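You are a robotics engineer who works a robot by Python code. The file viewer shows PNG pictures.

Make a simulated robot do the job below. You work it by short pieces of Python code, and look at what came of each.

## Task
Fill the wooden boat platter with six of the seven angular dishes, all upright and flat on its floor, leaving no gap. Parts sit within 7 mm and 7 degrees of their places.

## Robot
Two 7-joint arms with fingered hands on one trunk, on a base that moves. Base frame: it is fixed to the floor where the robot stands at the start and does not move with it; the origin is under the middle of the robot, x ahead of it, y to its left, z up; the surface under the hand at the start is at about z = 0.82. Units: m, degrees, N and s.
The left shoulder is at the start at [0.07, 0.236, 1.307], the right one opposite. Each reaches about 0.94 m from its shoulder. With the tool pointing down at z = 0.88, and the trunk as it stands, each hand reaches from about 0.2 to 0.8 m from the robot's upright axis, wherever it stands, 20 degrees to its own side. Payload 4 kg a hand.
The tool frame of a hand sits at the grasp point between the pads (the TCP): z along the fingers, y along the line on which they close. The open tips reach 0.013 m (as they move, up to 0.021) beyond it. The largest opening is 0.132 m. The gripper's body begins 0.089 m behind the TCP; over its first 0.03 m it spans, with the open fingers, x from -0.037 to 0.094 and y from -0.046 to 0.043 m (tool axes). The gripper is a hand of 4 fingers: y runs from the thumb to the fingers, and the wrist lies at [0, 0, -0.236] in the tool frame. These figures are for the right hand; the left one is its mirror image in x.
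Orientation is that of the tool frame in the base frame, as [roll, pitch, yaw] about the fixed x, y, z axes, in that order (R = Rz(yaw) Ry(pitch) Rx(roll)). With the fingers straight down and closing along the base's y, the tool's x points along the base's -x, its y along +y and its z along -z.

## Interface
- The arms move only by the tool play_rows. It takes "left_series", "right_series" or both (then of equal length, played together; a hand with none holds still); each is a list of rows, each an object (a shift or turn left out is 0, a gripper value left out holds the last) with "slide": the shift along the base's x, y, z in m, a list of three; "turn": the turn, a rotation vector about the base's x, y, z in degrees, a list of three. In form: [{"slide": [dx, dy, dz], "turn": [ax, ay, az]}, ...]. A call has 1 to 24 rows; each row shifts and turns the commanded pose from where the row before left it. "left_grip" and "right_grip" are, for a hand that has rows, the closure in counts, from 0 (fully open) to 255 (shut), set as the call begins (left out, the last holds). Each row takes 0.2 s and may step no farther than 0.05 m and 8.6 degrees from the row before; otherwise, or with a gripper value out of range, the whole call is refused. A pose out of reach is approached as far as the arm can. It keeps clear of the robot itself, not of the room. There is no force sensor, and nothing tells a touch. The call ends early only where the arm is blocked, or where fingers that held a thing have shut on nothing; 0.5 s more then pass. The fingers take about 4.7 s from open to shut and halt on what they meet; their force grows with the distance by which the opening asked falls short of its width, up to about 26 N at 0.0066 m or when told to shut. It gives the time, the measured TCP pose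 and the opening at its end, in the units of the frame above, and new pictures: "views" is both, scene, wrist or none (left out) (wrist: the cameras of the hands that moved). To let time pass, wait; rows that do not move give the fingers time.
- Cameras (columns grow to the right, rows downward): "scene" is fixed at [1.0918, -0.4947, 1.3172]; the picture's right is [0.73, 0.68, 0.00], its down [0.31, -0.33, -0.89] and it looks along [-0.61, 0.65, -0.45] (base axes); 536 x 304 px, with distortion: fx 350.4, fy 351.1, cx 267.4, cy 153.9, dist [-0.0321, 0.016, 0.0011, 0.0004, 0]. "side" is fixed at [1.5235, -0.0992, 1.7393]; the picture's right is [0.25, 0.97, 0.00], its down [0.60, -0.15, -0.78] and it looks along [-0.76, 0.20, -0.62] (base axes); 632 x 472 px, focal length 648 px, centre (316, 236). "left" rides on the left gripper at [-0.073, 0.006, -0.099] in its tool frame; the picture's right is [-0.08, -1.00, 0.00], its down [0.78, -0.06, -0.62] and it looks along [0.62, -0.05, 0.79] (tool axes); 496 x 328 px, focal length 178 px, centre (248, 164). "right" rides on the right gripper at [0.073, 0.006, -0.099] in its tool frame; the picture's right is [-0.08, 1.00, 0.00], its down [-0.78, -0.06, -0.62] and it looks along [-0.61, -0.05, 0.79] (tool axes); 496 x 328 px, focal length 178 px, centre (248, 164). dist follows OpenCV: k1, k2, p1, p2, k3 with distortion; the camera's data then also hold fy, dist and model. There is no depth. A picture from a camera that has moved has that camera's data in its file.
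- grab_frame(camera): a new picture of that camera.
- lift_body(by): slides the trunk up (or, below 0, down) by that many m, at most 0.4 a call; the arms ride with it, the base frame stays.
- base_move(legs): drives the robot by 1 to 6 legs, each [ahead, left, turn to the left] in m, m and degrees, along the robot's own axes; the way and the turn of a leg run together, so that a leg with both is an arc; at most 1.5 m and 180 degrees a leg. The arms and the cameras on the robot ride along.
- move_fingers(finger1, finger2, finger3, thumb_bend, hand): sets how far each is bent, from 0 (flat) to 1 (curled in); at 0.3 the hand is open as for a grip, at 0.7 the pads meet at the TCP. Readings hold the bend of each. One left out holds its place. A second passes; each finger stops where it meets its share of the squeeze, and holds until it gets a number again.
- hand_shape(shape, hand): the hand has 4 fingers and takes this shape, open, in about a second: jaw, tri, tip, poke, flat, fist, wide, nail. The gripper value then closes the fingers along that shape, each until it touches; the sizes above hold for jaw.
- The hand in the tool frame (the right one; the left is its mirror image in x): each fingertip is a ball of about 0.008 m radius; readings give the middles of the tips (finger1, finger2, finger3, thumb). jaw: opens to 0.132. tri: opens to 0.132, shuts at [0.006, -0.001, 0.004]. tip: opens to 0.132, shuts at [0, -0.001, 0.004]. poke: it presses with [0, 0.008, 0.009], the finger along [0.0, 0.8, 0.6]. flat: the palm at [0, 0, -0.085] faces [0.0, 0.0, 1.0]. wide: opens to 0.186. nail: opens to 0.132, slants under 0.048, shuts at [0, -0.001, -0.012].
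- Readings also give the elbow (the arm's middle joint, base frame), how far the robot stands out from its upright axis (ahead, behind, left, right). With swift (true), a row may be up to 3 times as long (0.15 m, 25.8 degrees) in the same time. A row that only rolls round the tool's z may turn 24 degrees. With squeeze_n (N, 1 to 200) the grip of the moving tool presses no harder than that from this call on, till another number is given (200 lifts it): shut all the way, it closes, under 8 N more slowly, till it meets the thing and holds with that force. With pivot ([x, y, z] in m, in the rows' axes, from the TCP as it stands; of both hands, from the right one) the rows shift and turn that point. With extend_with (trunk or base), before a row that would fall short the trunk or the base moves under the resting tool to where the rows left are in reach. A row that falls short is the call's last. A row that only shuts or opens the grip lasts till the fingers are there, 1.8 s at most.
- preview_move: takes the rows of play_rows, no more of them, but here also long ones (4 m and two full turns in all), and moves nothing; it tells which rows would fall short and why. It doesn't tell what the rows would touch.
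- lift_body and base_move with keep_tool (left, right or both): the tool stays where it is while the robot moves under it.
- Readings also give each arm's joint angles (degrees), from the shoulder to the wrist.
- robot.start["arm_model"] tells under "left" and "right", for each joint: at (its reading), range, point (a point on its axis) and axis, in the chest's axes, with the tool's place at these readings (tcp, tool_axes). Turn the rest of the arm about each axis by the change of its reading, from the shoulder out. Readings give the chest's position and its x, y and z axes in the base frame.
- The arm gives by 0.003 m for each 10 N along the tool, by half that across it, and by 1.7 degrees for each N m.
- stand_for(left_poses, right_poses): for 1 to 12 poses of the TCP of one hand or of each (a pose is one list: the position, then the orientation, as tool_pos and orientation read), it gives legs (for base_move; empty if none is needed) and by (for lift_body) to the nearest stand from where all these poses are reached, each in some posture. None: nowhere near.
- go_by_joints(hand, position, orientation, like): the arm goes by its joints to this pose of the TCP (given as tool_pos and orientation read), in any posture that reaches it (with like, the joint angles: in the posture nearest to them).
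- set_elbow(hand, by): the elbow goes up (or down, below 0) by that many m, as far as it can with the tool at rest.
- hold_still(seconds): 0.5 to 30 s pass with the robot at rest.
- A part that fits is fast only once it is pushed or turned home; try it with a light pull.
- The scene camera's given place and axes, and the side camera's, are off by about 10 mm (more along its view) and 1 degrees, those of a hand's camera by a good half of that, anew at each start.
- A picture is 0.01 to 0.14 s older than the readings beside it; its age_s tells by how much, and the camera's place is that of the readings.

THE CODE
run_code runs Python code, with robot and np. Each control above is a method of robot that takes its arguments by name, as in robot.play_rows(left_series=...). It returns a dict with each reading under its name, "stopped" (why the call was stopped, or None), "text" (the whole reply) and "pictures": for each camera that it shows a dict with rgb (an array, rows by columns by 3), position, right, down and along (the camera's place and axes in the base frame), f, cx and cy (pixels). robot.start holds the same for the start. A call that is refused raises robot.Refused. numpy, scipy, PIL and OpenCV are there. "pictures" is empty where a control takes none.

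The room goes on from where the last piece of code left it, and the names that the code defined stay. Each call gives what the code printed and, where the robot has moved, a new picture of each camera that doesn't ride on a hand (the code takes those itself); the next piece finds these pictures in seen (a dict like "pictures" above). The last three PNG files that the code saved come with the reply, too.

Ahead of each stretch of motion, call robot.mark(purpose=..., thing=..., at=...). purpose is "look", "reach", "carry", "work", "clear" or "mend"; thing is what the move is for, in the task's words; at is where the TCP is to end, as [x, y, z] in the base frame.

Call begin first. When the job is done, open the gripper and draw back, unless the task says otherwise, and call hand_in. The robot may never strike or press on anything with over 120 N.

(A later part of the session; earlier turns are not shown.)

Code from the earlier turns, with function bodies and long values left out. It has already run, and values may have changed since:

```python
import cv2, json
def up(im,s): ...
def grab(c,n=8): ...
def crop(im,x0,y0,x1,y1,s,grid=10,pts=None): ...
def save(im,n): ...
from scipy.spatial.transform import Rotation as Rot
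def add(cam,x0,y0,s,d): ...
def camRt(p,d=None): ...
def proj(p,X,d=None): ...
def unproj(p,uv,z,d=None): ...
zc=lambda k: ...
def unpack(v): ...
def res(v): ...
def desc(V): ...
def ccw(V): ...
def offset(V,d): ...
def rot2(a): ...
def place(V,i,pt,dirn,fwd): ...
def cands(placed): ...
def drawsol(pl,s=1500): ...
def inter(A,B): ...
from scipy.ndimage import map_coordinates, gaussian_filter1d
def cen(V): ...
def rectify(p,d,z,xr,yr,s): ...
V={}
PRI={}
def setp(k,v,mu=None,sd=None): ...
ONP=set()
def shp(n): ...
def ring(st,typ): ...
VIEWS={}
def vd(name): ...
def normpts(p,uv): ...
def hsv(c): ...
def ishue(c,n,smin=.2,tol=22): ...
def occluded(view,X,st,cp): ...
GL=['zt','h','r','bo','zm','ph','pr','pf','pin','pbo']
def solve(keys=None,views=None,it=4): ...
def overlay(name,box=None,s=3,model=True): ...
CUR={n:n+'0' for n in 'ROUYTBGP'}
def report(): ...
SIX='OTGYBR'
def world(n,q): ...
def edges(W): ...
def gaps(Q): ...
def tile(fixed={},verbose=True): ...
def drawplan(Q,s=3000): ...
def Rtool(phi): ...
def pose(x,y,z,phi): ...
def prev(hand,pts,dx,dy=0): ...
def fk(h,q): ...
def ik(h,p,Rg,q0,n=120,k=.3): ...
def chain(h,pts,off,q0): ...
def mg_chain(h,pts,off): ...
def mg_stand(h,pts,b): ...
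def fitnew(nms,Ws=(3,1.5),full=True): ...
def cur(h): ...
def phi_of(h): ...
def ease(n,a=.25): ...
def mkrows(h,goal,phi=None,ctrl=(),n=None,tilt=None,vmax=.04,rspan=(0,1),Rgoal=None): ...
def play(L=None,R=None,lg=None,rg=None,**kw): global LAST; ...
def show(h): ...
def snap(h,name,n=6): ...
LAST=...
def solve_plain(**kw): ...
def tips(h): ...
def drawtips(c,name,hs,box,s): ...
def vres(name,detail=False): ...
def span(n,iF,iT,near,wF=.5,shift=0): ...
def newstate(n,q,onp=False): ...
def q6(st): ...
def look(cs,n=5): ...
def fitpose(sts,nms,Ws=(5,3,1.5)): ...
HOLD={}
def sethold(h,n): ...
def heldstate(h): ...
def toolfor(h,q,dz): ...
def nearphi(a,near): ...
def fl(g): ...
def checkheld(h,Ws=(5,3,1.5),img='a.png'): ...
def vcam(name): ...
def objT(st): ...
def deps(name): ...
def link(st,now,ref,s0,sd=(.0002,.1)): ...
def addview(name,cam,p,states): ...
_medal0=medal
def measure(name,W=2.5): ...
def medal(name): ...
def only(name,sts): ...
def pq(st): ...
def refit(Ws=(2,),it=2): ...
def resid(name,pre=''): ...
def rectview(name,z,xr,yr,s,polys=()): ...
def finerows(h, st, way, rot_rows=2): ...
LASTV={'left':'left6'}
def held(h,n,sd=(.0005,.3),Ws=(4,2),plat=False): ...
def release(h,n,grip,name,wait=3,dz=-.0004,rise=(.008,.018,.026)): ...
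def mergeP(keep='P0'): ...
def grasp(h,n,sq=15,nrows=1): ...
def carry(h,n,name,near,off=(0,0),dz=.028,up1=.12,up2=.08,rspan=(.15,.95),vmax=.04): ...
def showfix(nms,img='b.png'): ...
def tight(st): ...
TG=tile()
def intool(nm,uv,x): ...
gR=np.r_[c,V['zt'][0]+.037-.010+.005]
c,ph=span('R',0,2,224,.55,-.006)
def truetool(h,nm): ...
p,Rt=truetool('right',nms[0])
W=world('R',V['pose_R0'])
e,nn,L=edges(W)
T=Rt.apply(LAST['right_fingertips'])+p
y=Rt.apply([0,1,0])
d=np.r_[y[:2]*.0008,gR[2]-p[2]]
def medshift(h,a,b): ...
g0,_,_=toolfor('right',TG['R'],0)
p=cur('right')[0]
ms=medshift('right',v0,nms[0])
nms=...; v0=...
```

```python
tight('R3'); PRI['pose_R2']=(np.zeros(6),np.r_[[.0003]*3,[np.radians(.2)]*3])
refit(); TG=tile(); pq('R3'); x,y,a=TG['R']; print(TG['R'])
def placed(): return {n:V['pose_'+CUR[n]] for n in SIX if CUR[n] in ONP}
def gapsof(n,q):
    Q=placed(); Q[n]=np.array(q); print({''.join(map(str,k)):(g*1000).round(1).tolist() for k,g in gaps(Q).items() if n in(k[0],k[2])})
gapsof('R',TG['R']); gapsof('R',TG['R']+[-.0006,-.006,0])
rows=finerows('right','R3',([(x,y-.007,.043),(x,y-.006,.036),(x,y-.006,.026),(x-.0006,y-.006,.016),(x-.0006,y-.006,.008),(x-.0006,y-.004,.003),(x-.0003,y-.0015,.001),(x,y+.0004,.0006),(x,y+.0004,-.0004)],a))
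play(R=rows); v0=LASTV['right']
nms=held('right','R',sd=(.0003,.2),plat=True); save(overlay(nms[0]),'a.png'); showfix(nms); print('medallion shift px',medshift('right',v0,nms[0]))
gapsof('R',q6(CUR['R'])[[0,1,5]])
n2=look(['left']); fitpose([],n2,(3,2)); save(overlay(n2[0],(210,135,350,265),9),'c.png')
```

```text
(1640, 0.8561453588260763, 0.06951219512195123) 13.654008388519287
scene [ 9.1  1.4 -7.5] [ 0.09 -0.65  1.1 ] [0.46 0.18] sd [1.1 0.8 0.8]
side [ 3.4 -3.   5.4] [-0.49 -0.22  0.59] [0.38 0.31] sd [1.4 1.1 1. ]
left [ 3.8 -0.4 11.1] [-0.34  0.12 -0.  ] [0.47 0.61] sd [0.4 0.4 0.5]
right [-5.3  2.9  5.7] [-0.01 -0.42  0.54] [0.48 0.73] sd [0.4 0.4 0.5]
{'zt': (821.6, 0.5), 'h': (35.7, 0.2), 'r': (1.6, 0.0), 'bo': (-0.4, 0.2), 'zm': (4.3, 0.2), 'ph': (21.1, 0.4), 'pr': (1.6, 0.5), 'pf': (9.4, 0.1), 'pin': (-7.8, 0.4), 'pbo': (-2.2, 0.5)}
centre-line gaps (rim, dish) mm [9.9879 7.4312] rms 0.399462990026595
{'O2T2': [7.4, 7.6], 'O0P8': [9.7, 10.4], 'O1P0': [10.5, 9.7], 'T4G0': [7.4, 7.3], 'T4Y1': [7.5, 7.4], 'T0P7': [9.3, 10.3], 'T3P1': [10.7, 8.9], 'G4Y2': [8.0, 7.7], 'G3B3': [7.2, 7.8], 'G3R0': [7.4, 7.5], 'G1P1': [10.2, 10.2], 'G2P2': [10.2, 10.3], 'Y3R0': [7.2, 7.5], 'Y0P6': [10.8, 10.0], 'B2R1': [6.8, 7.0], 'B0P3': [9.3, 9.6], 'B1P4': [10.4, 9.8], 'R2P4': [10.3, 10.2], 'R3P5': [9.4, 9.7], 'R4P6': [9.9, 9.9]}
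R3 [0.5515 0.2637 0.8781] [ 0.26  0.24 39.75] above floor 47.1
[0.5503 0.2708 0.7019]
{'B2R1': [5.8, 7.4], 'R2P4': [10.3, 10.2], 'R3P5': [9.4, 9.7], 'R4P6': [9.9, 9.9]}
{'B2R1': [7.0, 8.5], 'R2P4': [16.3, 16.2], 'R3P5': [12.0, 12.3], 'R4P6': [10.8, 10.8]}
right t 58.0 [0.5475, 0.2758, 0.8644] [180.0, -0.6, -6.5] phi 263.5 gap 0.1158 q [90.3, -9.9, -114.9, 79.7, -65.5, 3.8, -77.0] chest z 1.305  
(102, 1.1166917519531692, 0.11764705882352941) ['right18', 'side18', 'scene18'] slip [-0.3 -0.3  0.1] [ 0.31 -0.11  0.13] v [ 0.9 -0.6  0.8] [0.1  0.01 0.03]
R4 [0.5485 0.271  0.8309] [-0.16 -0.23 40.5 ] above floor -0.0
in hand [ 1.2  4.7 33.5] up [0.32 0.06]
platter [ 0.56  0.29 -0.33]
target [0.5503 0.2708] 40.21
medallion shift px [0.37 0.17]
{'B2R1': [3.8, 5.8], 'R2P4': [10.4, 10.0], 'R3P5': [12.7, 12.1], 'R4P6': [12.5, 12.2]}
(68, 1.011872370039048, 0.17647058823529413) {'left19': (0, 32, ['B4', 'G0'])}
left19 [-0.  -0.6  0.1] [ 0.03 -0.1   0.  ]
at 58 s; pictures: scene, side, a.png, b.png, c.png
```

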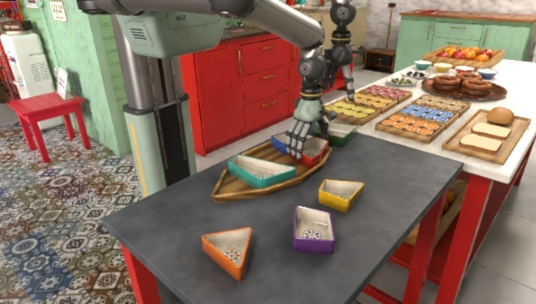

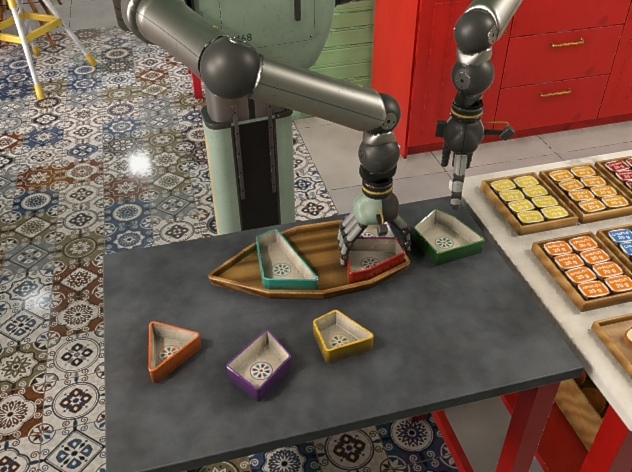

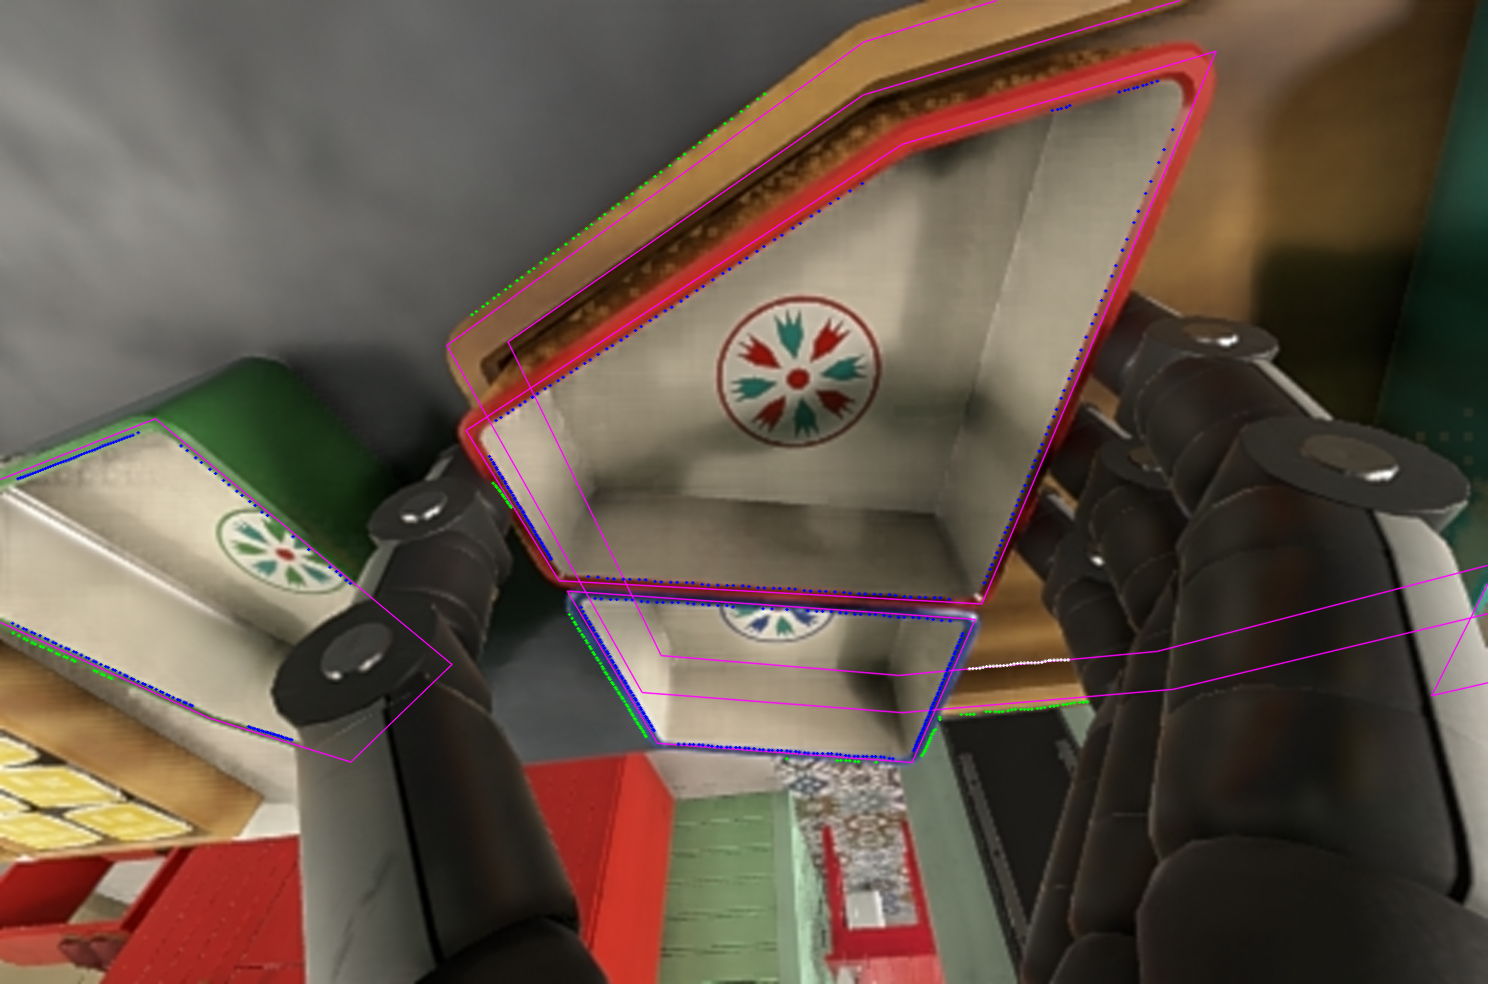

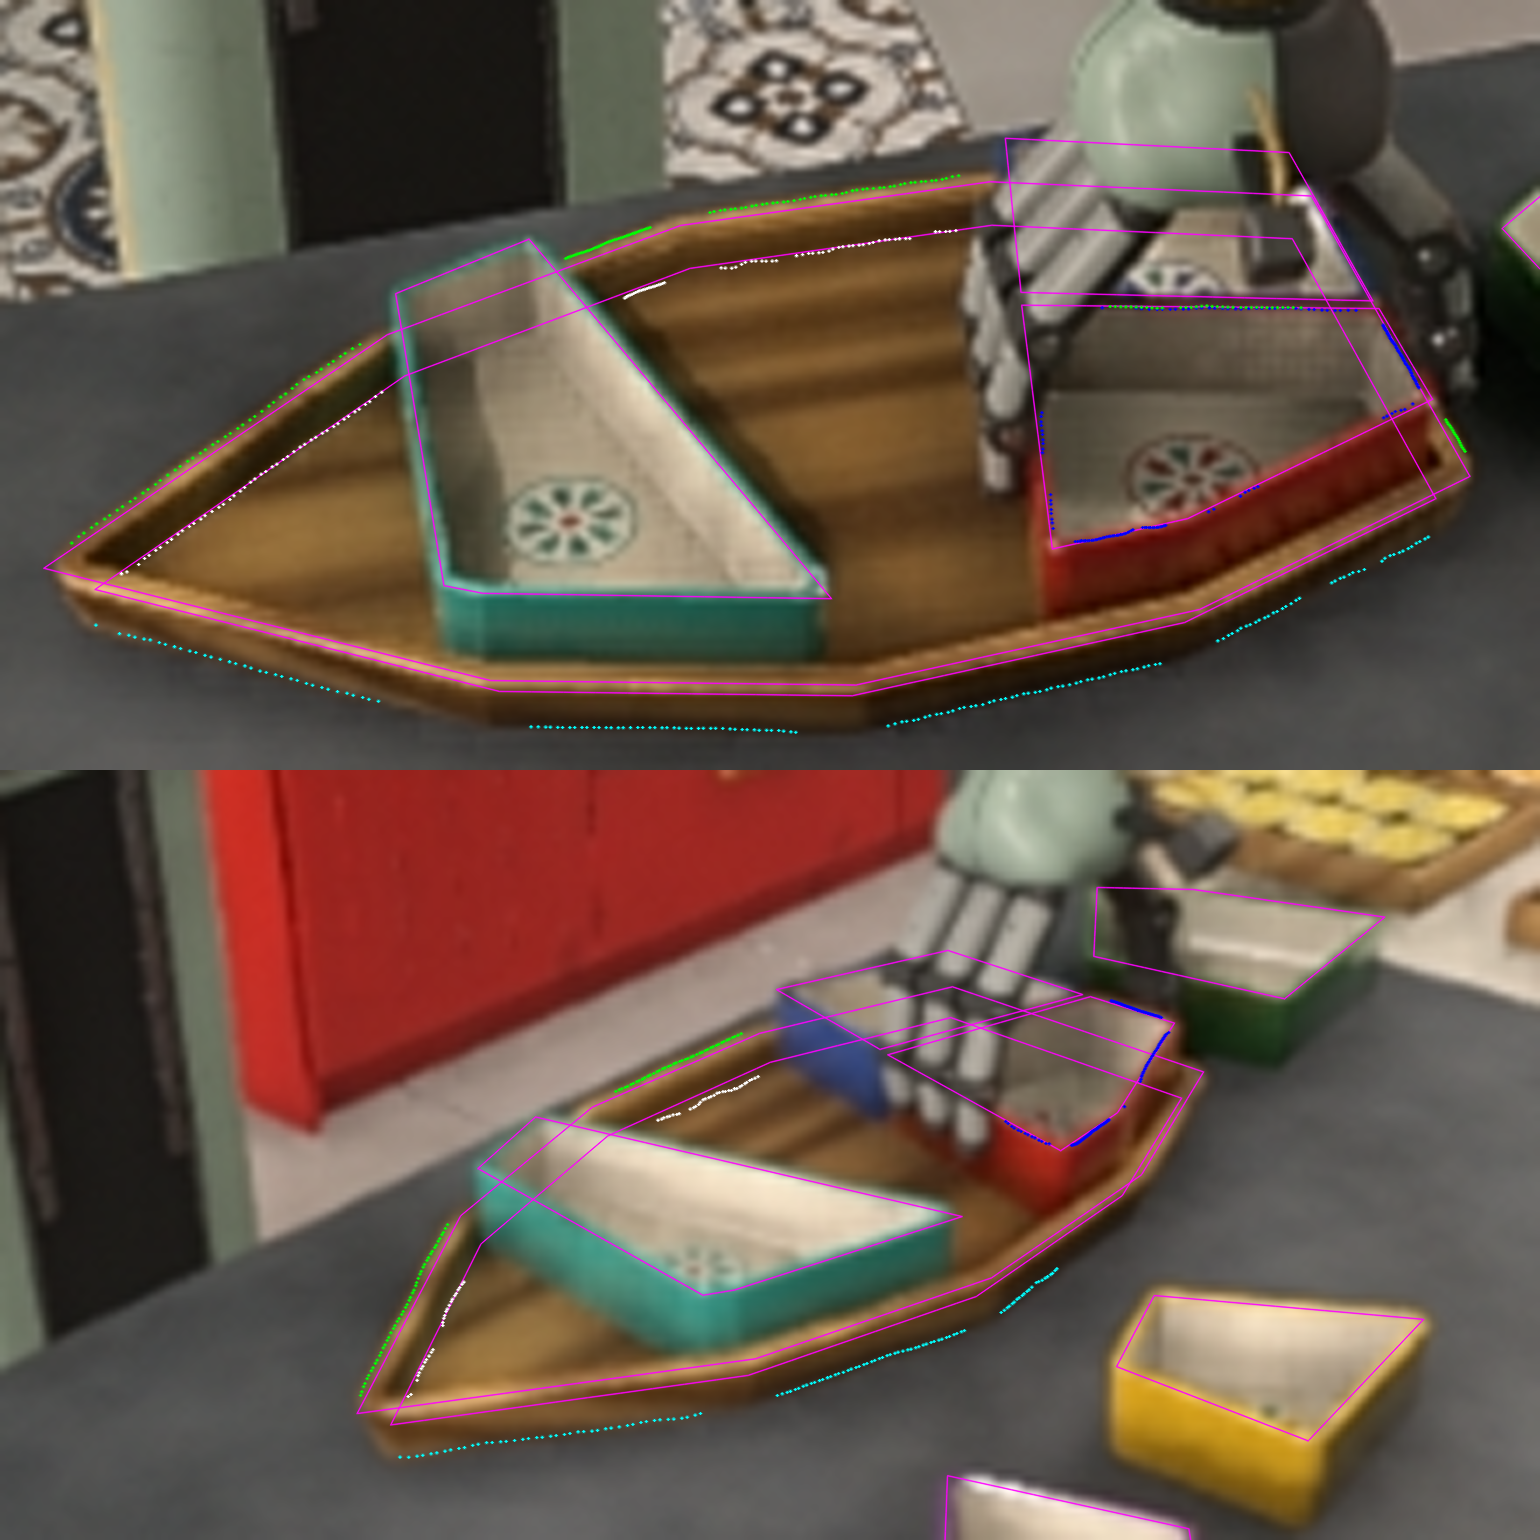

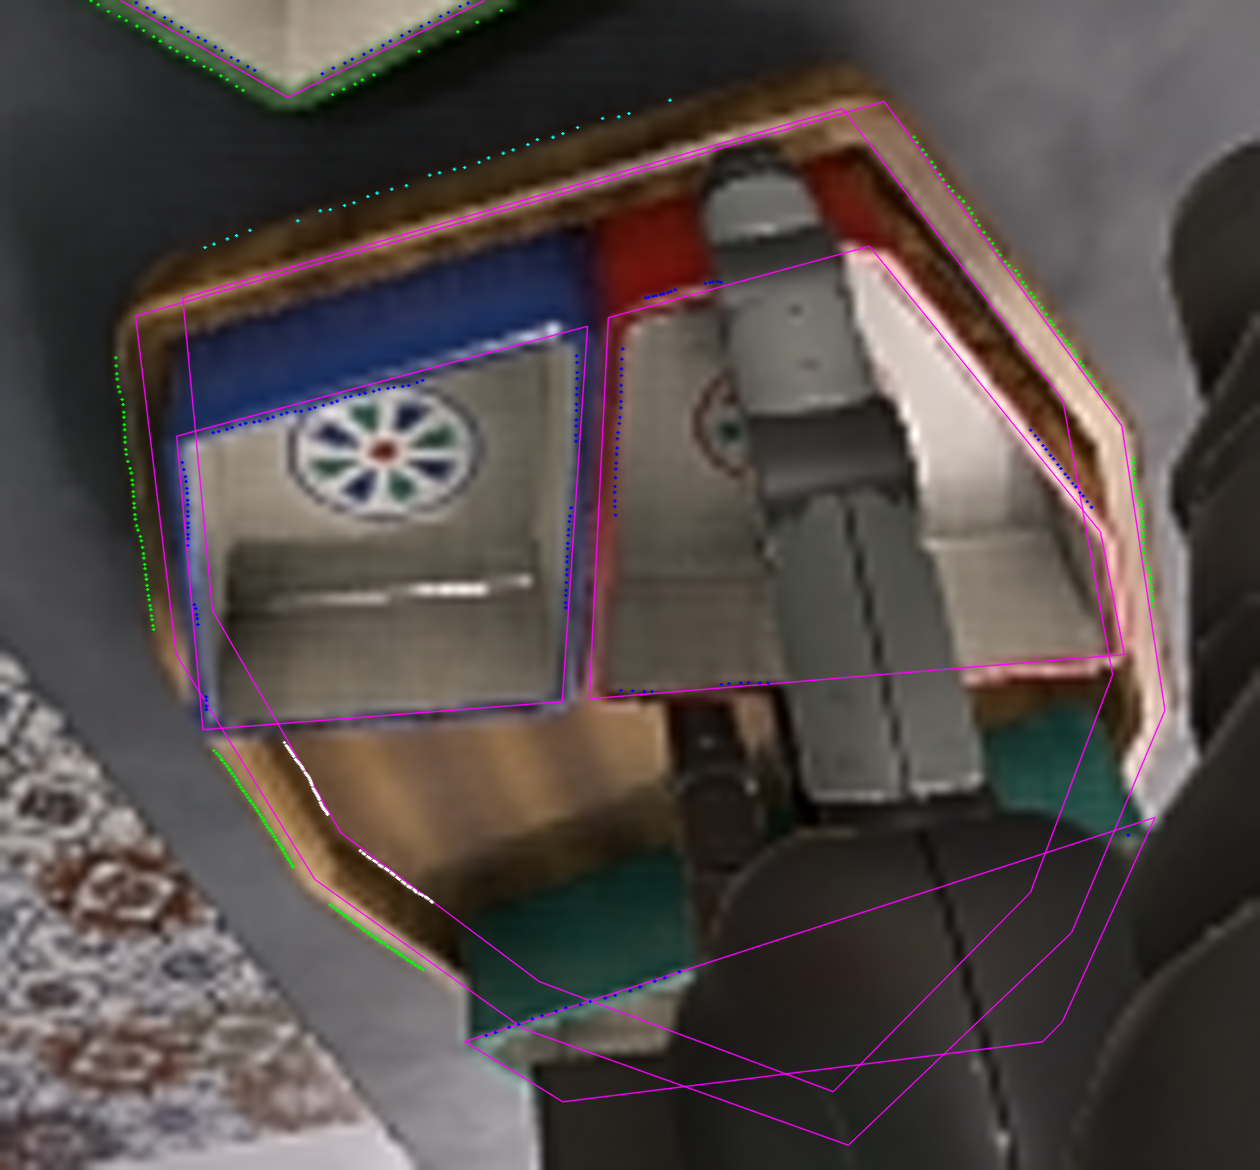

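```python
mergeP()
st=release('right','R',0,'red dish',wait=2,dz=0)
def pinch(n,i,near,shift=0):
    W=world(n,V['pose_'+CUR[n]]); e,nn,L=edges(W); c=cen(W); s=(c-W[i])@e[i]+shift
    print('pinch at %.0f of %.0f'%(s*1000,L[i]*1000)); return W[i]+e[i]*s,nearphi(np.degrees(np.arctan2(nn[i,1],nn[i,0])),near)
c,ph=pinch('O',0,146); p=cur('right')[0]; g=np.r_[c,.93]
rows=mkrows('right',g,ph,ctrl=[p+[0,-.05,.05],g+[0,.05,.03]])
pv=robot.preview_move(right_series=rows); print(len(rows),pv['text'].split('\n')[0])
robot.mark(purpose='reach',thing='orange dish',at=fl(g))
if pv['text'].startswith('every row'): play(R=rows,rg=200)
print(LAST['right_fingertips'])
nms=look(['right','left','side','scene'])
for m in nms[2:]: only(m,[st])
fitpose([st],nms,(5,3,2)); gapsof('R',V['pose_'+st])
save(drawtips(overlay(nms[0]),nms[0],['right'],(0,0),3),'a.png'); save(overlay(nms[1],(210,135,350,265),9),'c.png'); showfix([0]+nms[2:])
```

```text
right t 60.4 [0.5459, 0.2777, 0.9146] [-179.6, -0.7, -6.5] phi 263.5 gap 0.1317 q [95.2, -8.1, -110.5, 84.2, -69.1, 6.3, -74.8] chest z 1.3049  
pinch at 54 of 101
18 every row is in reach
right t 64.9 [0.6534, -0.1466, 0.9311] [-179.9, 0.2, -124.0] phi 146.0 gap 0.0287 q [100.3, 51.6, -116.1, 100.1, -70.9, 3.0, -2.6] chest z 1.3068  
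[[0.0224, 0.0221, 0.0054], [-0.0006, 0.0215, 0.0051], [-0.0226, 0.0216, 0.0051], [-0.0004, -0.0249, 0.0033]]
(138, 1.2317158749090251, 0.10869565217391304) {'right20': (0, 20, ['O0']), 'left20': (5, 33, ['R5', 'B4', 'G0']), 'side20': (6, 6, ['R5']), 'scene20': (5, 5, [])}
R5 [0.5501 0.2709] [39.79] sd [0.18 0.21] [0.24]
right20 [ 1.8 -1.4 -0.9] [-0.13  0.06  0.31]
left20 [ 0.9 -0.1 -0.5] [-0.09 -0.11  0.01]
{'B2R1': [6.0, 6.8], 'R2P4': [10.1, 10.3], 'R3P5': [9.2, 10.1], 'R4P6': [10.4, 10.6]}
at 65 s; pictures: scene, side, a.png, c.png, b.png
```

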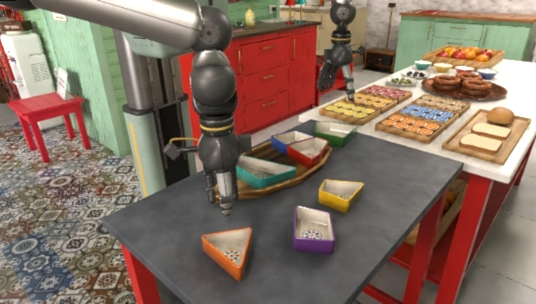

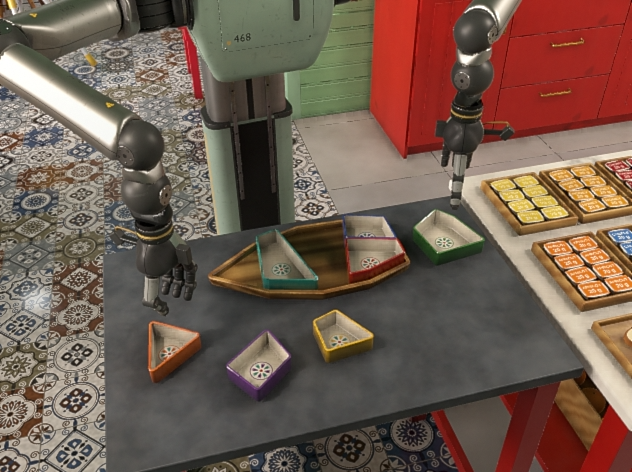

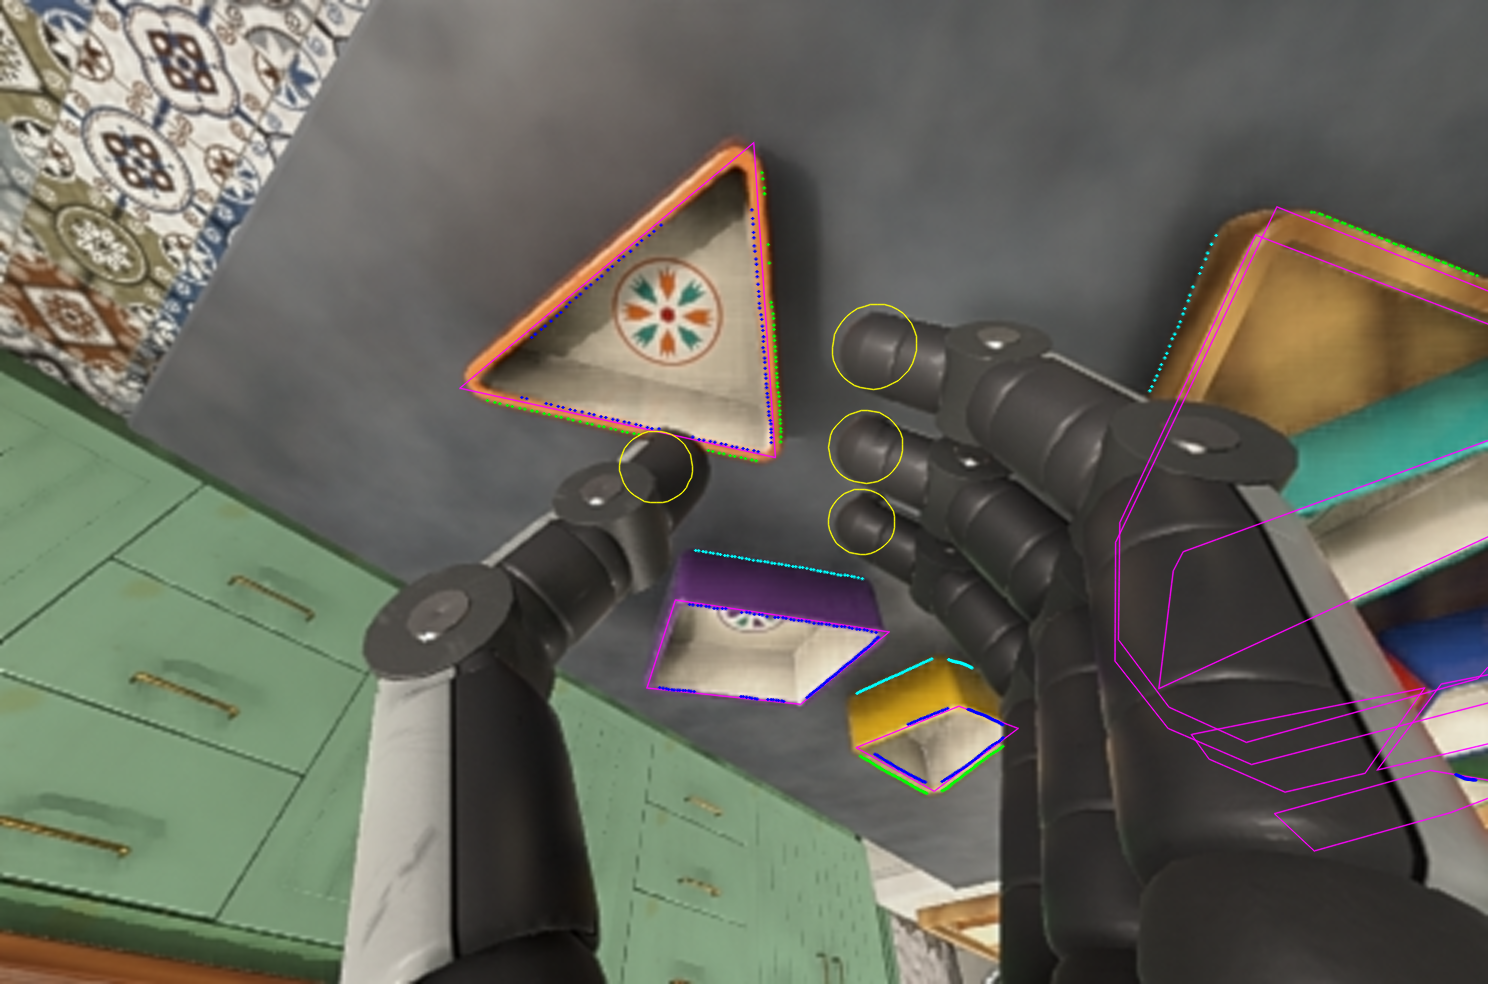

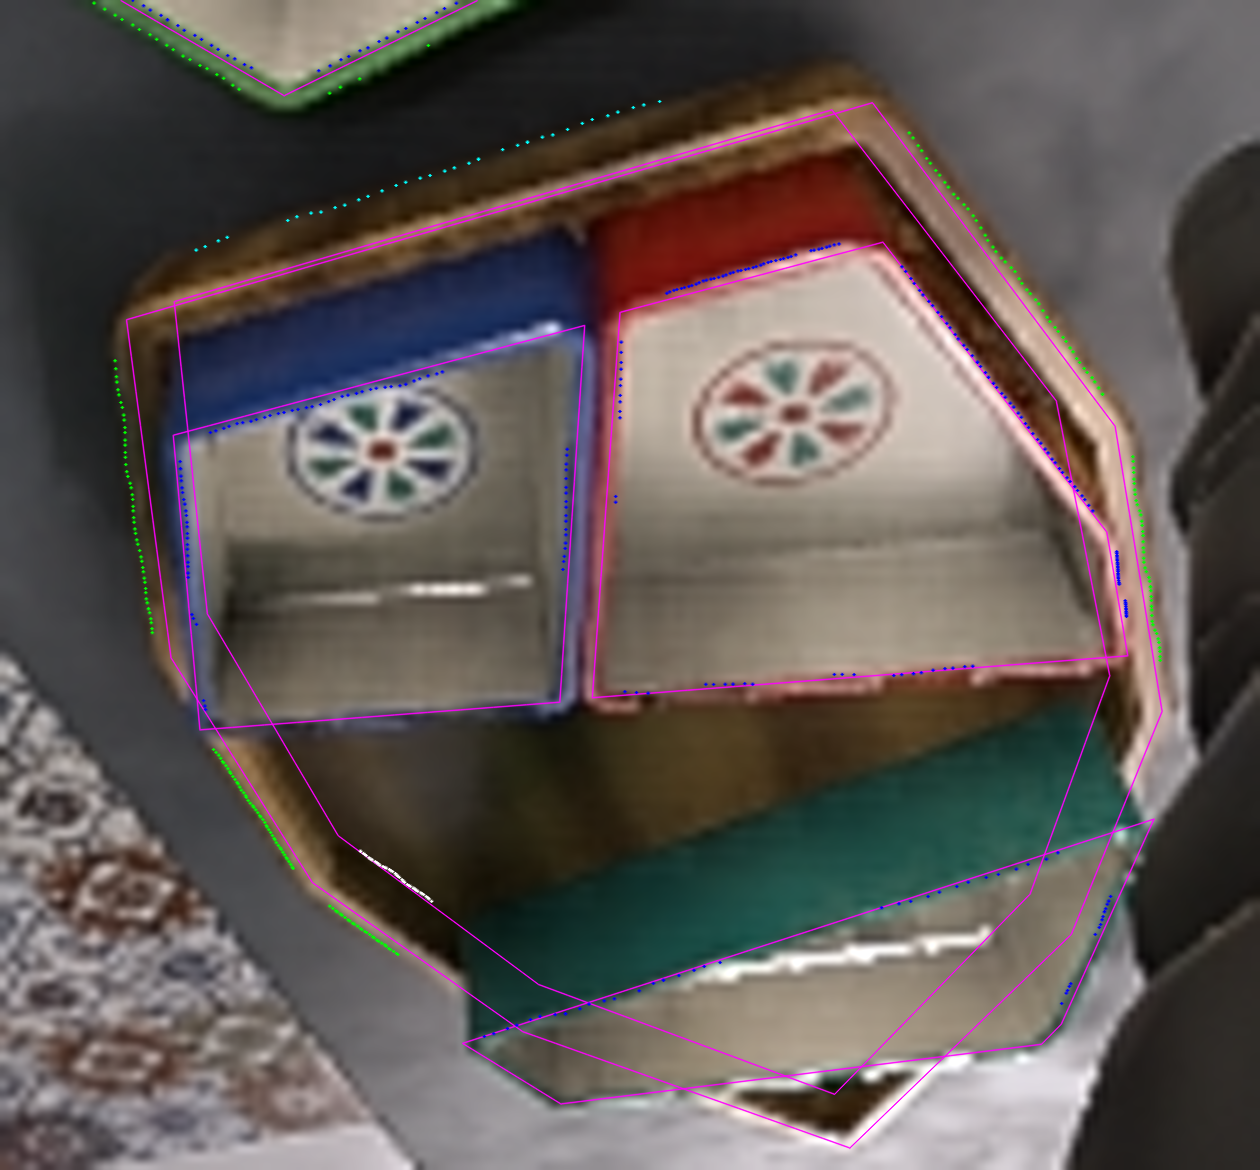

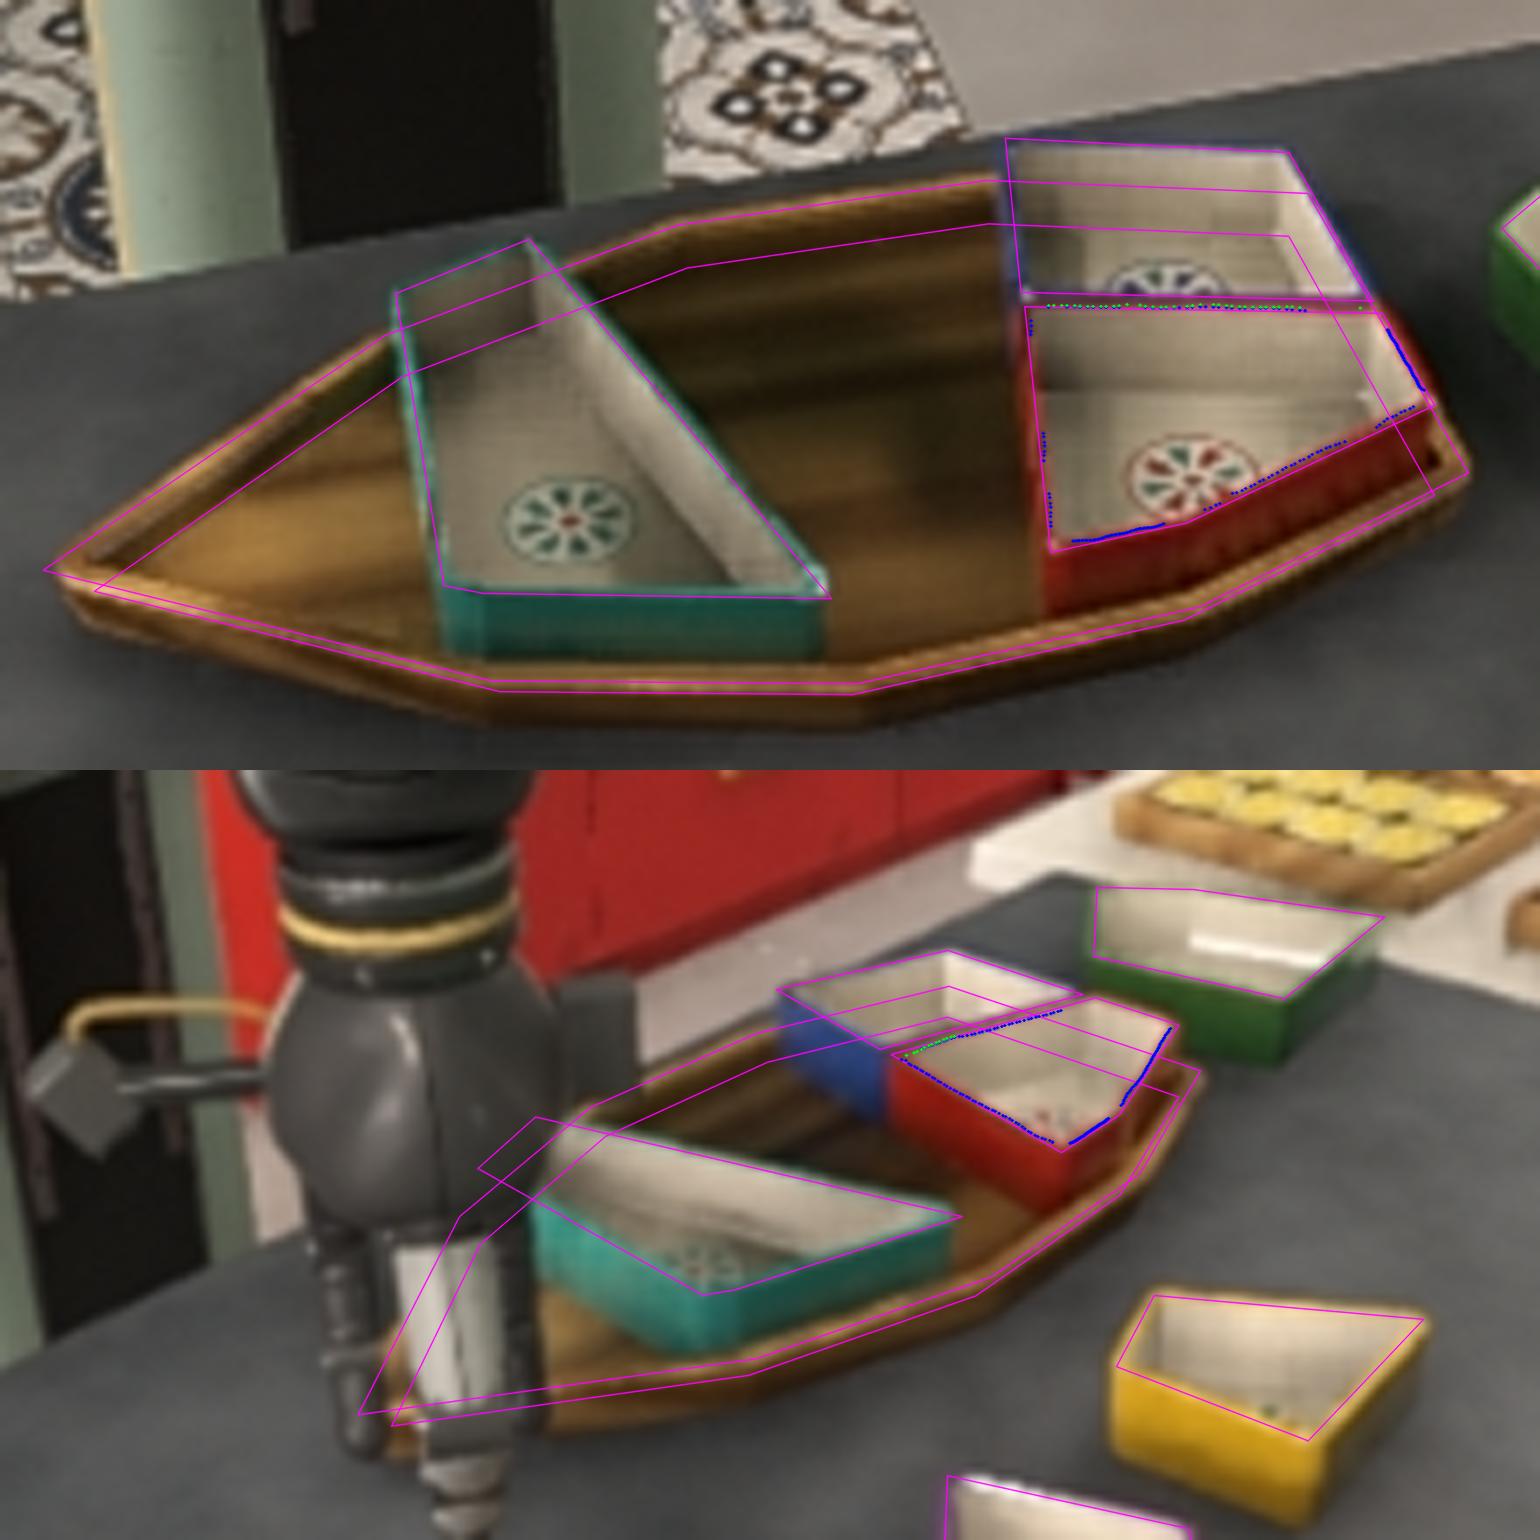

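```python
for n in 'ROUYTBG': setp('mr_'+n,[.0185],sd=.002); setp('ec_'+n,[0,0],sd=.3)
setp('cin',[0,0],sd=.001); GL.append('cin')
def medpts(st,th,rad):
    Ro,to=objT(st); m=V['med_'+st[0]]; return np.c_[m[0]+rad*np.cos(th),m[1]+rad*np.sin(th),np.full(len(th),V['zm'][0])]@Ro.T+to
def ringfit(name,Wmm=1.5):
    v=VIEWS[name]; p=v['p']; d=vd(name); R,cp=camRt(p,d); im=p['rgb'].astype(np.float32); v['C']={}
    for st in v['states']:
        if st[0]=='P' or (v.get('only') and st not in v['only']): continue
        n=st[0]; Ro,to=objT(st); th=np.linspace(0,2*np.pi,72,endpoint=False); r0=V['mr_'+n][0]; X=medpts(st,th,r0)
        if (((X-cp)@R)[:,2]<.03).any(): continue
        uv=proj(p,X,d); u2=proj(p,medpts(st,th,r0+.001),d); tg=np.roll(uv,-1,0)-np.roll(uv,1,0); tg/=np.linalg.norm(tg,axis=1)[:,None]; ppm=np.abs(tg[:,0]*(u2-uv)[:,1]-tg[:,1]*(u2-uv)[:,0])
        if ppm.min()<.55: continue
        lc=(cp-to)@Ro; m=(X-to)@Ro; q=(m+(lc-m)*((V['h'][0]-m[:,2])/(lc[2]-m[:,2]))[:,None])[:,:2]; e,nn,L=edges(shp(n))
        ok=((q@nn.T-(shp(n)*nn).sum(1))<-.005).all(1)&~occluded(v,X,st,cp)&(uv.min(1)>4)&(uv[:,0]<im.shape[1]-4)&(uv[:,1]<im.shape[0]-4)
        if ok.sum()<24: continue
        rs=np.arange(-Wmm-2.5,Wmm+2.51,.125)/1000; U=np.stack([proj(p,medpts(st,th,r0+a),d) for a in rs],1)-.5
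        pr=np.stack([map_coordinates(im[...,c],[U[...,1],U[...,0]],order=3,mode='nearest') for c in range(3)],-1)
        f=gaussian_filter1d(pr[...,2] if n in 'YO' else pr[...,1] if n in 'RU' else pr[...,0]*.5+pr[...,1]*.5,.8,axis=0,mode='wrap')
        g=gaussian_filter1d(f,5,axis=1,order=2); j=np.argmax(g[:,20:-20],1)+20; ar=np.arange(72); g0,g1,g2=g[ar,j-1],g[ar,j],g[ar,j+1]
        ok&=(g1>=g0)&(g1>=g2)&(g1>.12)&(np.minimum(f[ar,j-14],f[ar,j+14])>40)
        rr=r0+rs[j]+.000125*.5*(g0-g2)/(g0-2*g1+g2-1e-9)
        A=np.c_[np.ones(72),np.cos(th),np.sin(th),np.cos(2*th),np.sin(2*th)]; k=ok.copy()
        for tol in(.001,.0005,.00035,.00035):
            if k.sum()<20: break
            cf=np.linalg.lstsq(A[k],rr[k],rcond=None)[0]; k=ok&(np.abs(A@cf-rr)<tol)
        if k.sum()<24 or k.sum()<.6*ok.sum(): continue
        I=np.where(k)[0]; sel=I[np.linspace(0,len(I)-1,2*(len(I)//12),endpoint=False).astype(int)+2]
        v['C'][st]=dict(n=normpts(p,proj(p,medpts(st,th[sel],(A@cf)[sel]),d)),sd=np.hypot(.10/ppm[sel],.04)/1000,all=proj(p,medpts(st,th[I],rr[I]),d))
def _vres0(name,detail=True):
    v=VIEWS[name]; d=vd(name); R,cp=vcam(name); out=[]; keys=[]; grp={}
    for k in v['E']: grp.setdefault(k[:2],[]).append(k)
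    eb=V['eb_'+v['cam']]
    for (st,typ),ks in grp.items():
        G=ring(st,typ); I=np.repeat([k[2] for k in ks],2); A=G[I]; e=G[(I+1)%len(G)]-A
        ray=np.concatenate([v['E'][k]['n'] for k in ks])@R.T; m=np.cross(e,ray); m/=np.linalg.norm(m,axis=1)[:,None]
        m*=np.sign(((A+e/2-G.mean(0))*m).sum(1))[:,None]
        rr={'in':-V['r'][0],'out':V['pr'][0] if st[0]=='P' else V['r'][0]}.get(typ,0)
        if typ=='in': rr=rr+V['cin'][0]*np.clip(m[:,2],0,1)+V['cin'][1]*np.clip(-m[:,2],0,1)
        b=eb+(V['ec_'+st[0]] if st[0]!='P' else 0)
        dist=((cp-A)*m).sum(1)-rr
        out.append((dist*1000*np.concatenate([v['E'][k]['ppm'] for k in ks])-(b[0] if typ=='in' else b[1] if typ=='out' else 0))/np.concatenate([v['E'][k]['sd'] for k in ks])); keys+=ks
    for st,uv in v['M'].items():
        Ro,to=objT(st); out.append((proj(v['p'],Ro@np.r_[V['med_'+st[0]],V['zm']]+to,d)[0]-uv)/.15); keys.append((st,'med'))
    for st,c in v.get('C',{}).items():
        Ro,to=objT(st); o=(cp-to)@Ro; ray=c['n']@R.T@Ro; q=o[:2]+ray[:,:2]*((V['zm'][0]-o[2])/ray[:,2])[:,None]
        out.append((np.linalg.norm(q-V['med_'+st[0]],axis=1)-V['mr_'+st[0]][0])/c['sd']); keys+=[(st,'ring',i) for i in range(len(q)//2)]
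    return (np.concatenate(out) if out else np.zeros(0)),keys
def _deps0(name):
    v=VIEWS[name]; C=set(v.get('C',{})); sts={k[0] for k in v['E']}|set(v['M'])|C
    return set(GL+['cam_'+v['cam'],'eb_'+v['cam'],'v_'+name]+['pose_'+s for s in sts]+[a+s[0] for s in sts for a in('sh_','ec_')]+['med_'+s[0] for s in set(v['M'])|C]+['mr_'+s[0] for s in C])
for nm,st,uv in (('left4','T1',[(667,405),(833,405)]),('left9','B1',[(661,408),(825,408)]),('right14','R1',[(718,378),(879,365)]),('right20','O0',[(613,312),(722,314)]),('left12','G0',[(697,267),(787,267)]),('left5','Y0',[(1035,458),(1127,447)])):
    r=np.linalg.norm(unproj(VIEWS[nm]['p'],np.array(uv)/3,V['zt'][0]+V['zm'][0],vd(nm))-medpts(st,np.zeros(1),0),axis=1); print(st,r*1000); setp('mr_'+st[0],[r.mean()],sd=.002)
def medal(name,Wmm=1.5): _medal0(name,VIEWS[name].get('only')); ringfit(name,Wmm)
_ov=overlay
def overlay(name,box=None,s=3,model=True):
    c=_ov(name,box,s,model); o=np.array(box[:2] if box else (0,0))
    for e in VIEWS[name].get('C',{}).values():
        for q in np.round(((e['all']-o)*s-.5)*16): cv2.circle(c,(int(q[0]),int(q[1])),16,(255,255,0),-1,cv2.LINE_AA,4)
    return c
refit((2,2)); TG=tile()
print({n:(round(V['mr_'+n][0]*1000,2),V['ec_'+n].round(2).tolist()) for n in 'ROUYTBG'},V['cin']*1000)
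print({n:list(v['C']) for n,v in VIEWS.items() if v['C']})
for s in('T4','T5','B3','B4','R4','R5'): pq(s)
print(TG)
for n in 'GYO': gapsof(n,TG[n])
resid('right20','O'); resid('left9','B'); resid('right18','RB')
```

```text
T1 [20.0459 20.1335]
B1 [20.1777 20.0937]
R1 [20.0357 20.1281]
O0 [19.7667 21.013 ]
G0 [19.9191 20.443 ]
Y0 [17.9502 17.1371]
(2200, 0.687804377853615, 0.05045454545454545) 34.659778356552124
scene [ 9.4  1.9 -8.2] [ 0.12 -0.66  1.09] [ 0.09 -0.04] sd [1.  0.8 0.8]
side [ 4.8 -3.2  4. ] [-0.5  -0.27  0.57] [0.05 0.03] sd [1.2 1.  0.9]
left [ 3.7 -0.3 10.8] [-0.3   0.14 -0.06] [0.14 0.21] sd [0.3 0.4 0.5]
right [-5.2  2.4  5.1] [-0.09 -0.37  0.54] [0.23 0.47] sd [0.3 0.4 0.5]
{'zt': (821.1, 0.5), 'h': (35.9, 0.2), 'r': (2.0, 0.0), 'bo': (-0.9, 0.2), 'zm': (5.0, 0.2), 'ph': (21.6, 0.3), 'pr': (2.2, 0.4), 'pf': (9.9, 0.1), 'pin': (-7.6, 0.4), 'pbo': (-2.5, 0.5), 'cin': (1.4, 0.1)}
centre-line gaps (rim, dish) mm [10.0846  6.9734] rms 0.3129531045312292
{'O2T2': [7.0, 7.0], 'O0P8': [10.2, 10.0], 'O1P0': [10.1, 10.2], 'T4G0': [7.0, 6.9], 'T4Y1': [7.0, 7.2], 'T0P7': [9.9, 10.5], 'T3P1': [10.9, 9.4], 'G4Y2': [7.4, 6.8], 'G3B3': [6.9, 7.2], 'G3R0': [6.9, 6.9], 'G1P1': [10.1, 10.0], 'G2P2': [10.0, 10.4], 'Y3R0': [7.1, 7.0], 'Y0P6': [10.6, 9.8], 'B2R1': [6.5, 6.6], 'B0P3': [9.6, 9.6], 'B1P4': [10.4, 9.9], 'R2P4': [10.3, 10.4], 'R3P5': [9.5, 10.1], 'R4P6': [9.9, 9.9]}
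{'R': (np.float64(19.86), [0.26, -0.08]), 'O': (np.float64(19.8), [0.08, 0.44]), 'U': (np.float64(18.5), [-0.01, 0.32]), 'Y': (np.float64(17.54), [-0.04, 0.46]), 'T': (np.float64(19.79), [0.52, 0.26]), 'B': (np.float64(19.77), [0.21, 0.18]), 'G': (np.float64(19.77), [0.13, 0.08])} [1.4094 0.6777]
{'left0': ['G0'], 'right2': ['R0'], 'left2': ['T0', 'B0'], 'left3': ['T0'], 'left4': ['T1'], 'left5': ['T2', 'B0'], 'left6': ['T3'], 'left7': ['T4'], 'left8': ['B0'], 'left9': ['B1'], 'left10': ['B2'], 'left11': ['B3'], 'left12': ['G0'], 'right13': ['R0'], 'right14': ['R1'], 'right15': ['R2'], 'right16': ['R3', 'T5'], 'left17': ['G0'], 'right18': ['R4', 'B4'], 'left19': ['G0'], 'right20': ['O0'], 'left20': ['G0']}
T4 [0.5226 0.0756 0.8305] [ -0.1    0.1  172.54] above floor -0.5
T5 [0.523 0.076 0.831] [  0.     0.   172.57] above floor -0.0
B3 [0.4662 0.2897 0.8309] [ 0.04  0.13 14.97] above floor -0.1
B4 [0.4663 0.2897 0.831 ] [ 0.    0.   14.81] above floor -0.0
R4 [0.5487 0.2709 0.8305] [ 0.06  0.06 40.54] above floor -0.5
R5 [0.5495 0.2709 0.831 ] [ 0.    0.   40.02] above floor -0.0
{'O': array([0.5102, 0.0007, 3.1225]), 'T': array([0.523 , 0.0762, 3.0131]), 'G': array([0.4571, 0.1713, 1.2232]), 'Y': array([0.5628, 0.1658, 2.862 ]), 'B': array([0.4656, 0.2898, 0.2644]), 'R': array([0.5494, 0.2704, 0.7017])}
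{'T4G0': [7.2, 7.2], 'G3B3': [7.2, 7.2], 'G3R0': [7.5, 7.4], 'G1P1': [10.1, 10.0], 'G2P2': [10.0, 10.4]}
{'T4Y1': [7.3, 7.5], 'Y3R0': [7.6, 7.3], 'Y0P6': [10.6, 9.8]}
{'O2T2': [6.9, 6.7], 'O0P8': [10.2, 10.0], 'O1P0': [10.1, 10.2]}
right20 {'O0in0': [0.6, 0.5], 'O0in1': [0.6, -0.1], 'O0in2': [-1.6, 1.8], 'O0out0': [-1.9, -2.5], 'O0out1': [-0.9, -0.7], 'O0med': [0.1, 0.2], 'O0ring0': [0.1, 0.3], 'O0ring1': [0.3, 0.1], 'O0ring2': [-0.2, -0.2], 'O0ring3': [0.0, 0.3], 'O0ring4': [0.2, -0.1], 'O0ring5': [-0.4, -0.3]}
left9 {'B1in0': [-0.3, -0.2], 'B1in1': [-1.0, -1.5], 'B1in2': [0.8, 0.8], 'B1in3': [1.2, 0.5], 'B1out0': [-0.7, -0.2], 'B1out2': [-1.7, -0.7], 'B1out3': [1.2, 0.7], 'B1med': [-0.3, 0.5], 'B1ring0': [0.0, 0.3], 'B1ring1': [0.4, 0.2], 'B1ring2': [-0.1, -0.1], 'B1ring3': [0.1, 0.3], 'B1ring4': [0.4, 0.1], 'B1ring5': [-0.1, -0.2]}
right18 {'R4in0': [-0.0, 0.2], 'R4in1': [0.7, -0.1], 'R4in2': [0.0, 0.4], 'R4in3': [-1.5, 0.0], 'R4in4': [-0.1, -0.5], 'R4out2': [-4.8, -3.9], 'B4in0': [1.0, 1.3], 'B4in1': [-0.2, -0.2], 'B4in2': [-0.0, 0.7], 'B4in3': [-0.2, 0.5], 'B4out1': [-1.0, -0.7], 'B4out3': [-0.2, -0.3], 'R4med': [0.1, -0.3], 'R4ring0': [0.2, 0.1], 'R4ring1': [0.1, 0.2], 'R4ring2': [0.3, 0.3], 'R4ring3': [0.2, 0.1], 'R4ring4': [0.1, 0.2], 'R4ring5': [0.3, 0.3], 'B4ring0': [0.6, -0.8], 'B4ring1': [-1.3, -0.3]}
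at 65 s; pictures: none, as the robot has not moved
```

```python
c,ph=span('G',2,4,105,.6); g=np.r_[c,V['zt'][0]+.038-.011+.005]
robot.mark(purpose='reach',thing='green dish',at=fl(g))
rows=mkrows('left',g,ph,ctrl=[g+[0,0,.07]],vmax=.025,rspan=(0,.7)); print(len(rows))
play(L=rows)
nms=look(['left']); fitpose([],nms,(5,3,2))
p,Rt=truetool('left',nms[0]); W=world('G',V['pose_G0']); e,nn,L=edges(W); T=Rt.apply(LAST['left_fingertips'])+p
cl=[round(float((T[k,:2]-W[i])@nn[i]*1000-10),1) for k,i in enumerate((2,2,2,4))]; print('clear',cl,p)
if not LAST['stopped'] and min(cl)>4: nms=grasp('left','G')
```

```text
gap 110.6 finger at 32 of 96 thumb at 50 of 96
11
left t 68.3 [0.522, 0.4491, 0.8528] [-180.0, 0.2, -165.6] phi 104.4 gap 0.1318 q [93.4, 50.8, -122.2, 110.4, -61.2, -8.2, -114.6] chest z 1.3071  
(44, 0.8562196175409635, 0.045454545454545456) {'left21': (0, 12, ['R5', 'G0'])}
left21 [ 0.1 -0.1 -0.4] [-0.12  0.12 -0.15]
clear [7.7, 8.7, 10.2, 13.9] [0.5226 0.4471 0.8523]
left t 70.2 [0.522, 0.449, 0.8528] [-180.0, 0.2, -165.6] phi 104.4 gap 0.1092 q [93.4, 50.8, -122.2, 110.4, -61.1, -8.2, -114.7] chest z 1.307  
[[-0.0224, 0.0634, 0.0064], [0.0001, 0.0614, 0.0055], [0.0232, 0.0596, 0.0053], [0.0001, -0.062, 0.0041]]
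(68, 1.1105437565146323, 0.058823529411764705) {'left22': (9, 14, ['R5', 'G1']), 'side22': (5, 5, []), 'scene22': (5, 5, [])}
G1 [0.518  0.4537] [-0.09] sd [0.25 0.22] [0.14]
left22 [ 0.3 -0.3 -0.8] [-0.1   0.08 -0.05]
moved [ 0.6 -1.1 -0.1]
in hand [ 2.8  5.6 31.6] up [-0.2 -0. ]
at 70 s; pictures: scene, side, a.png
```

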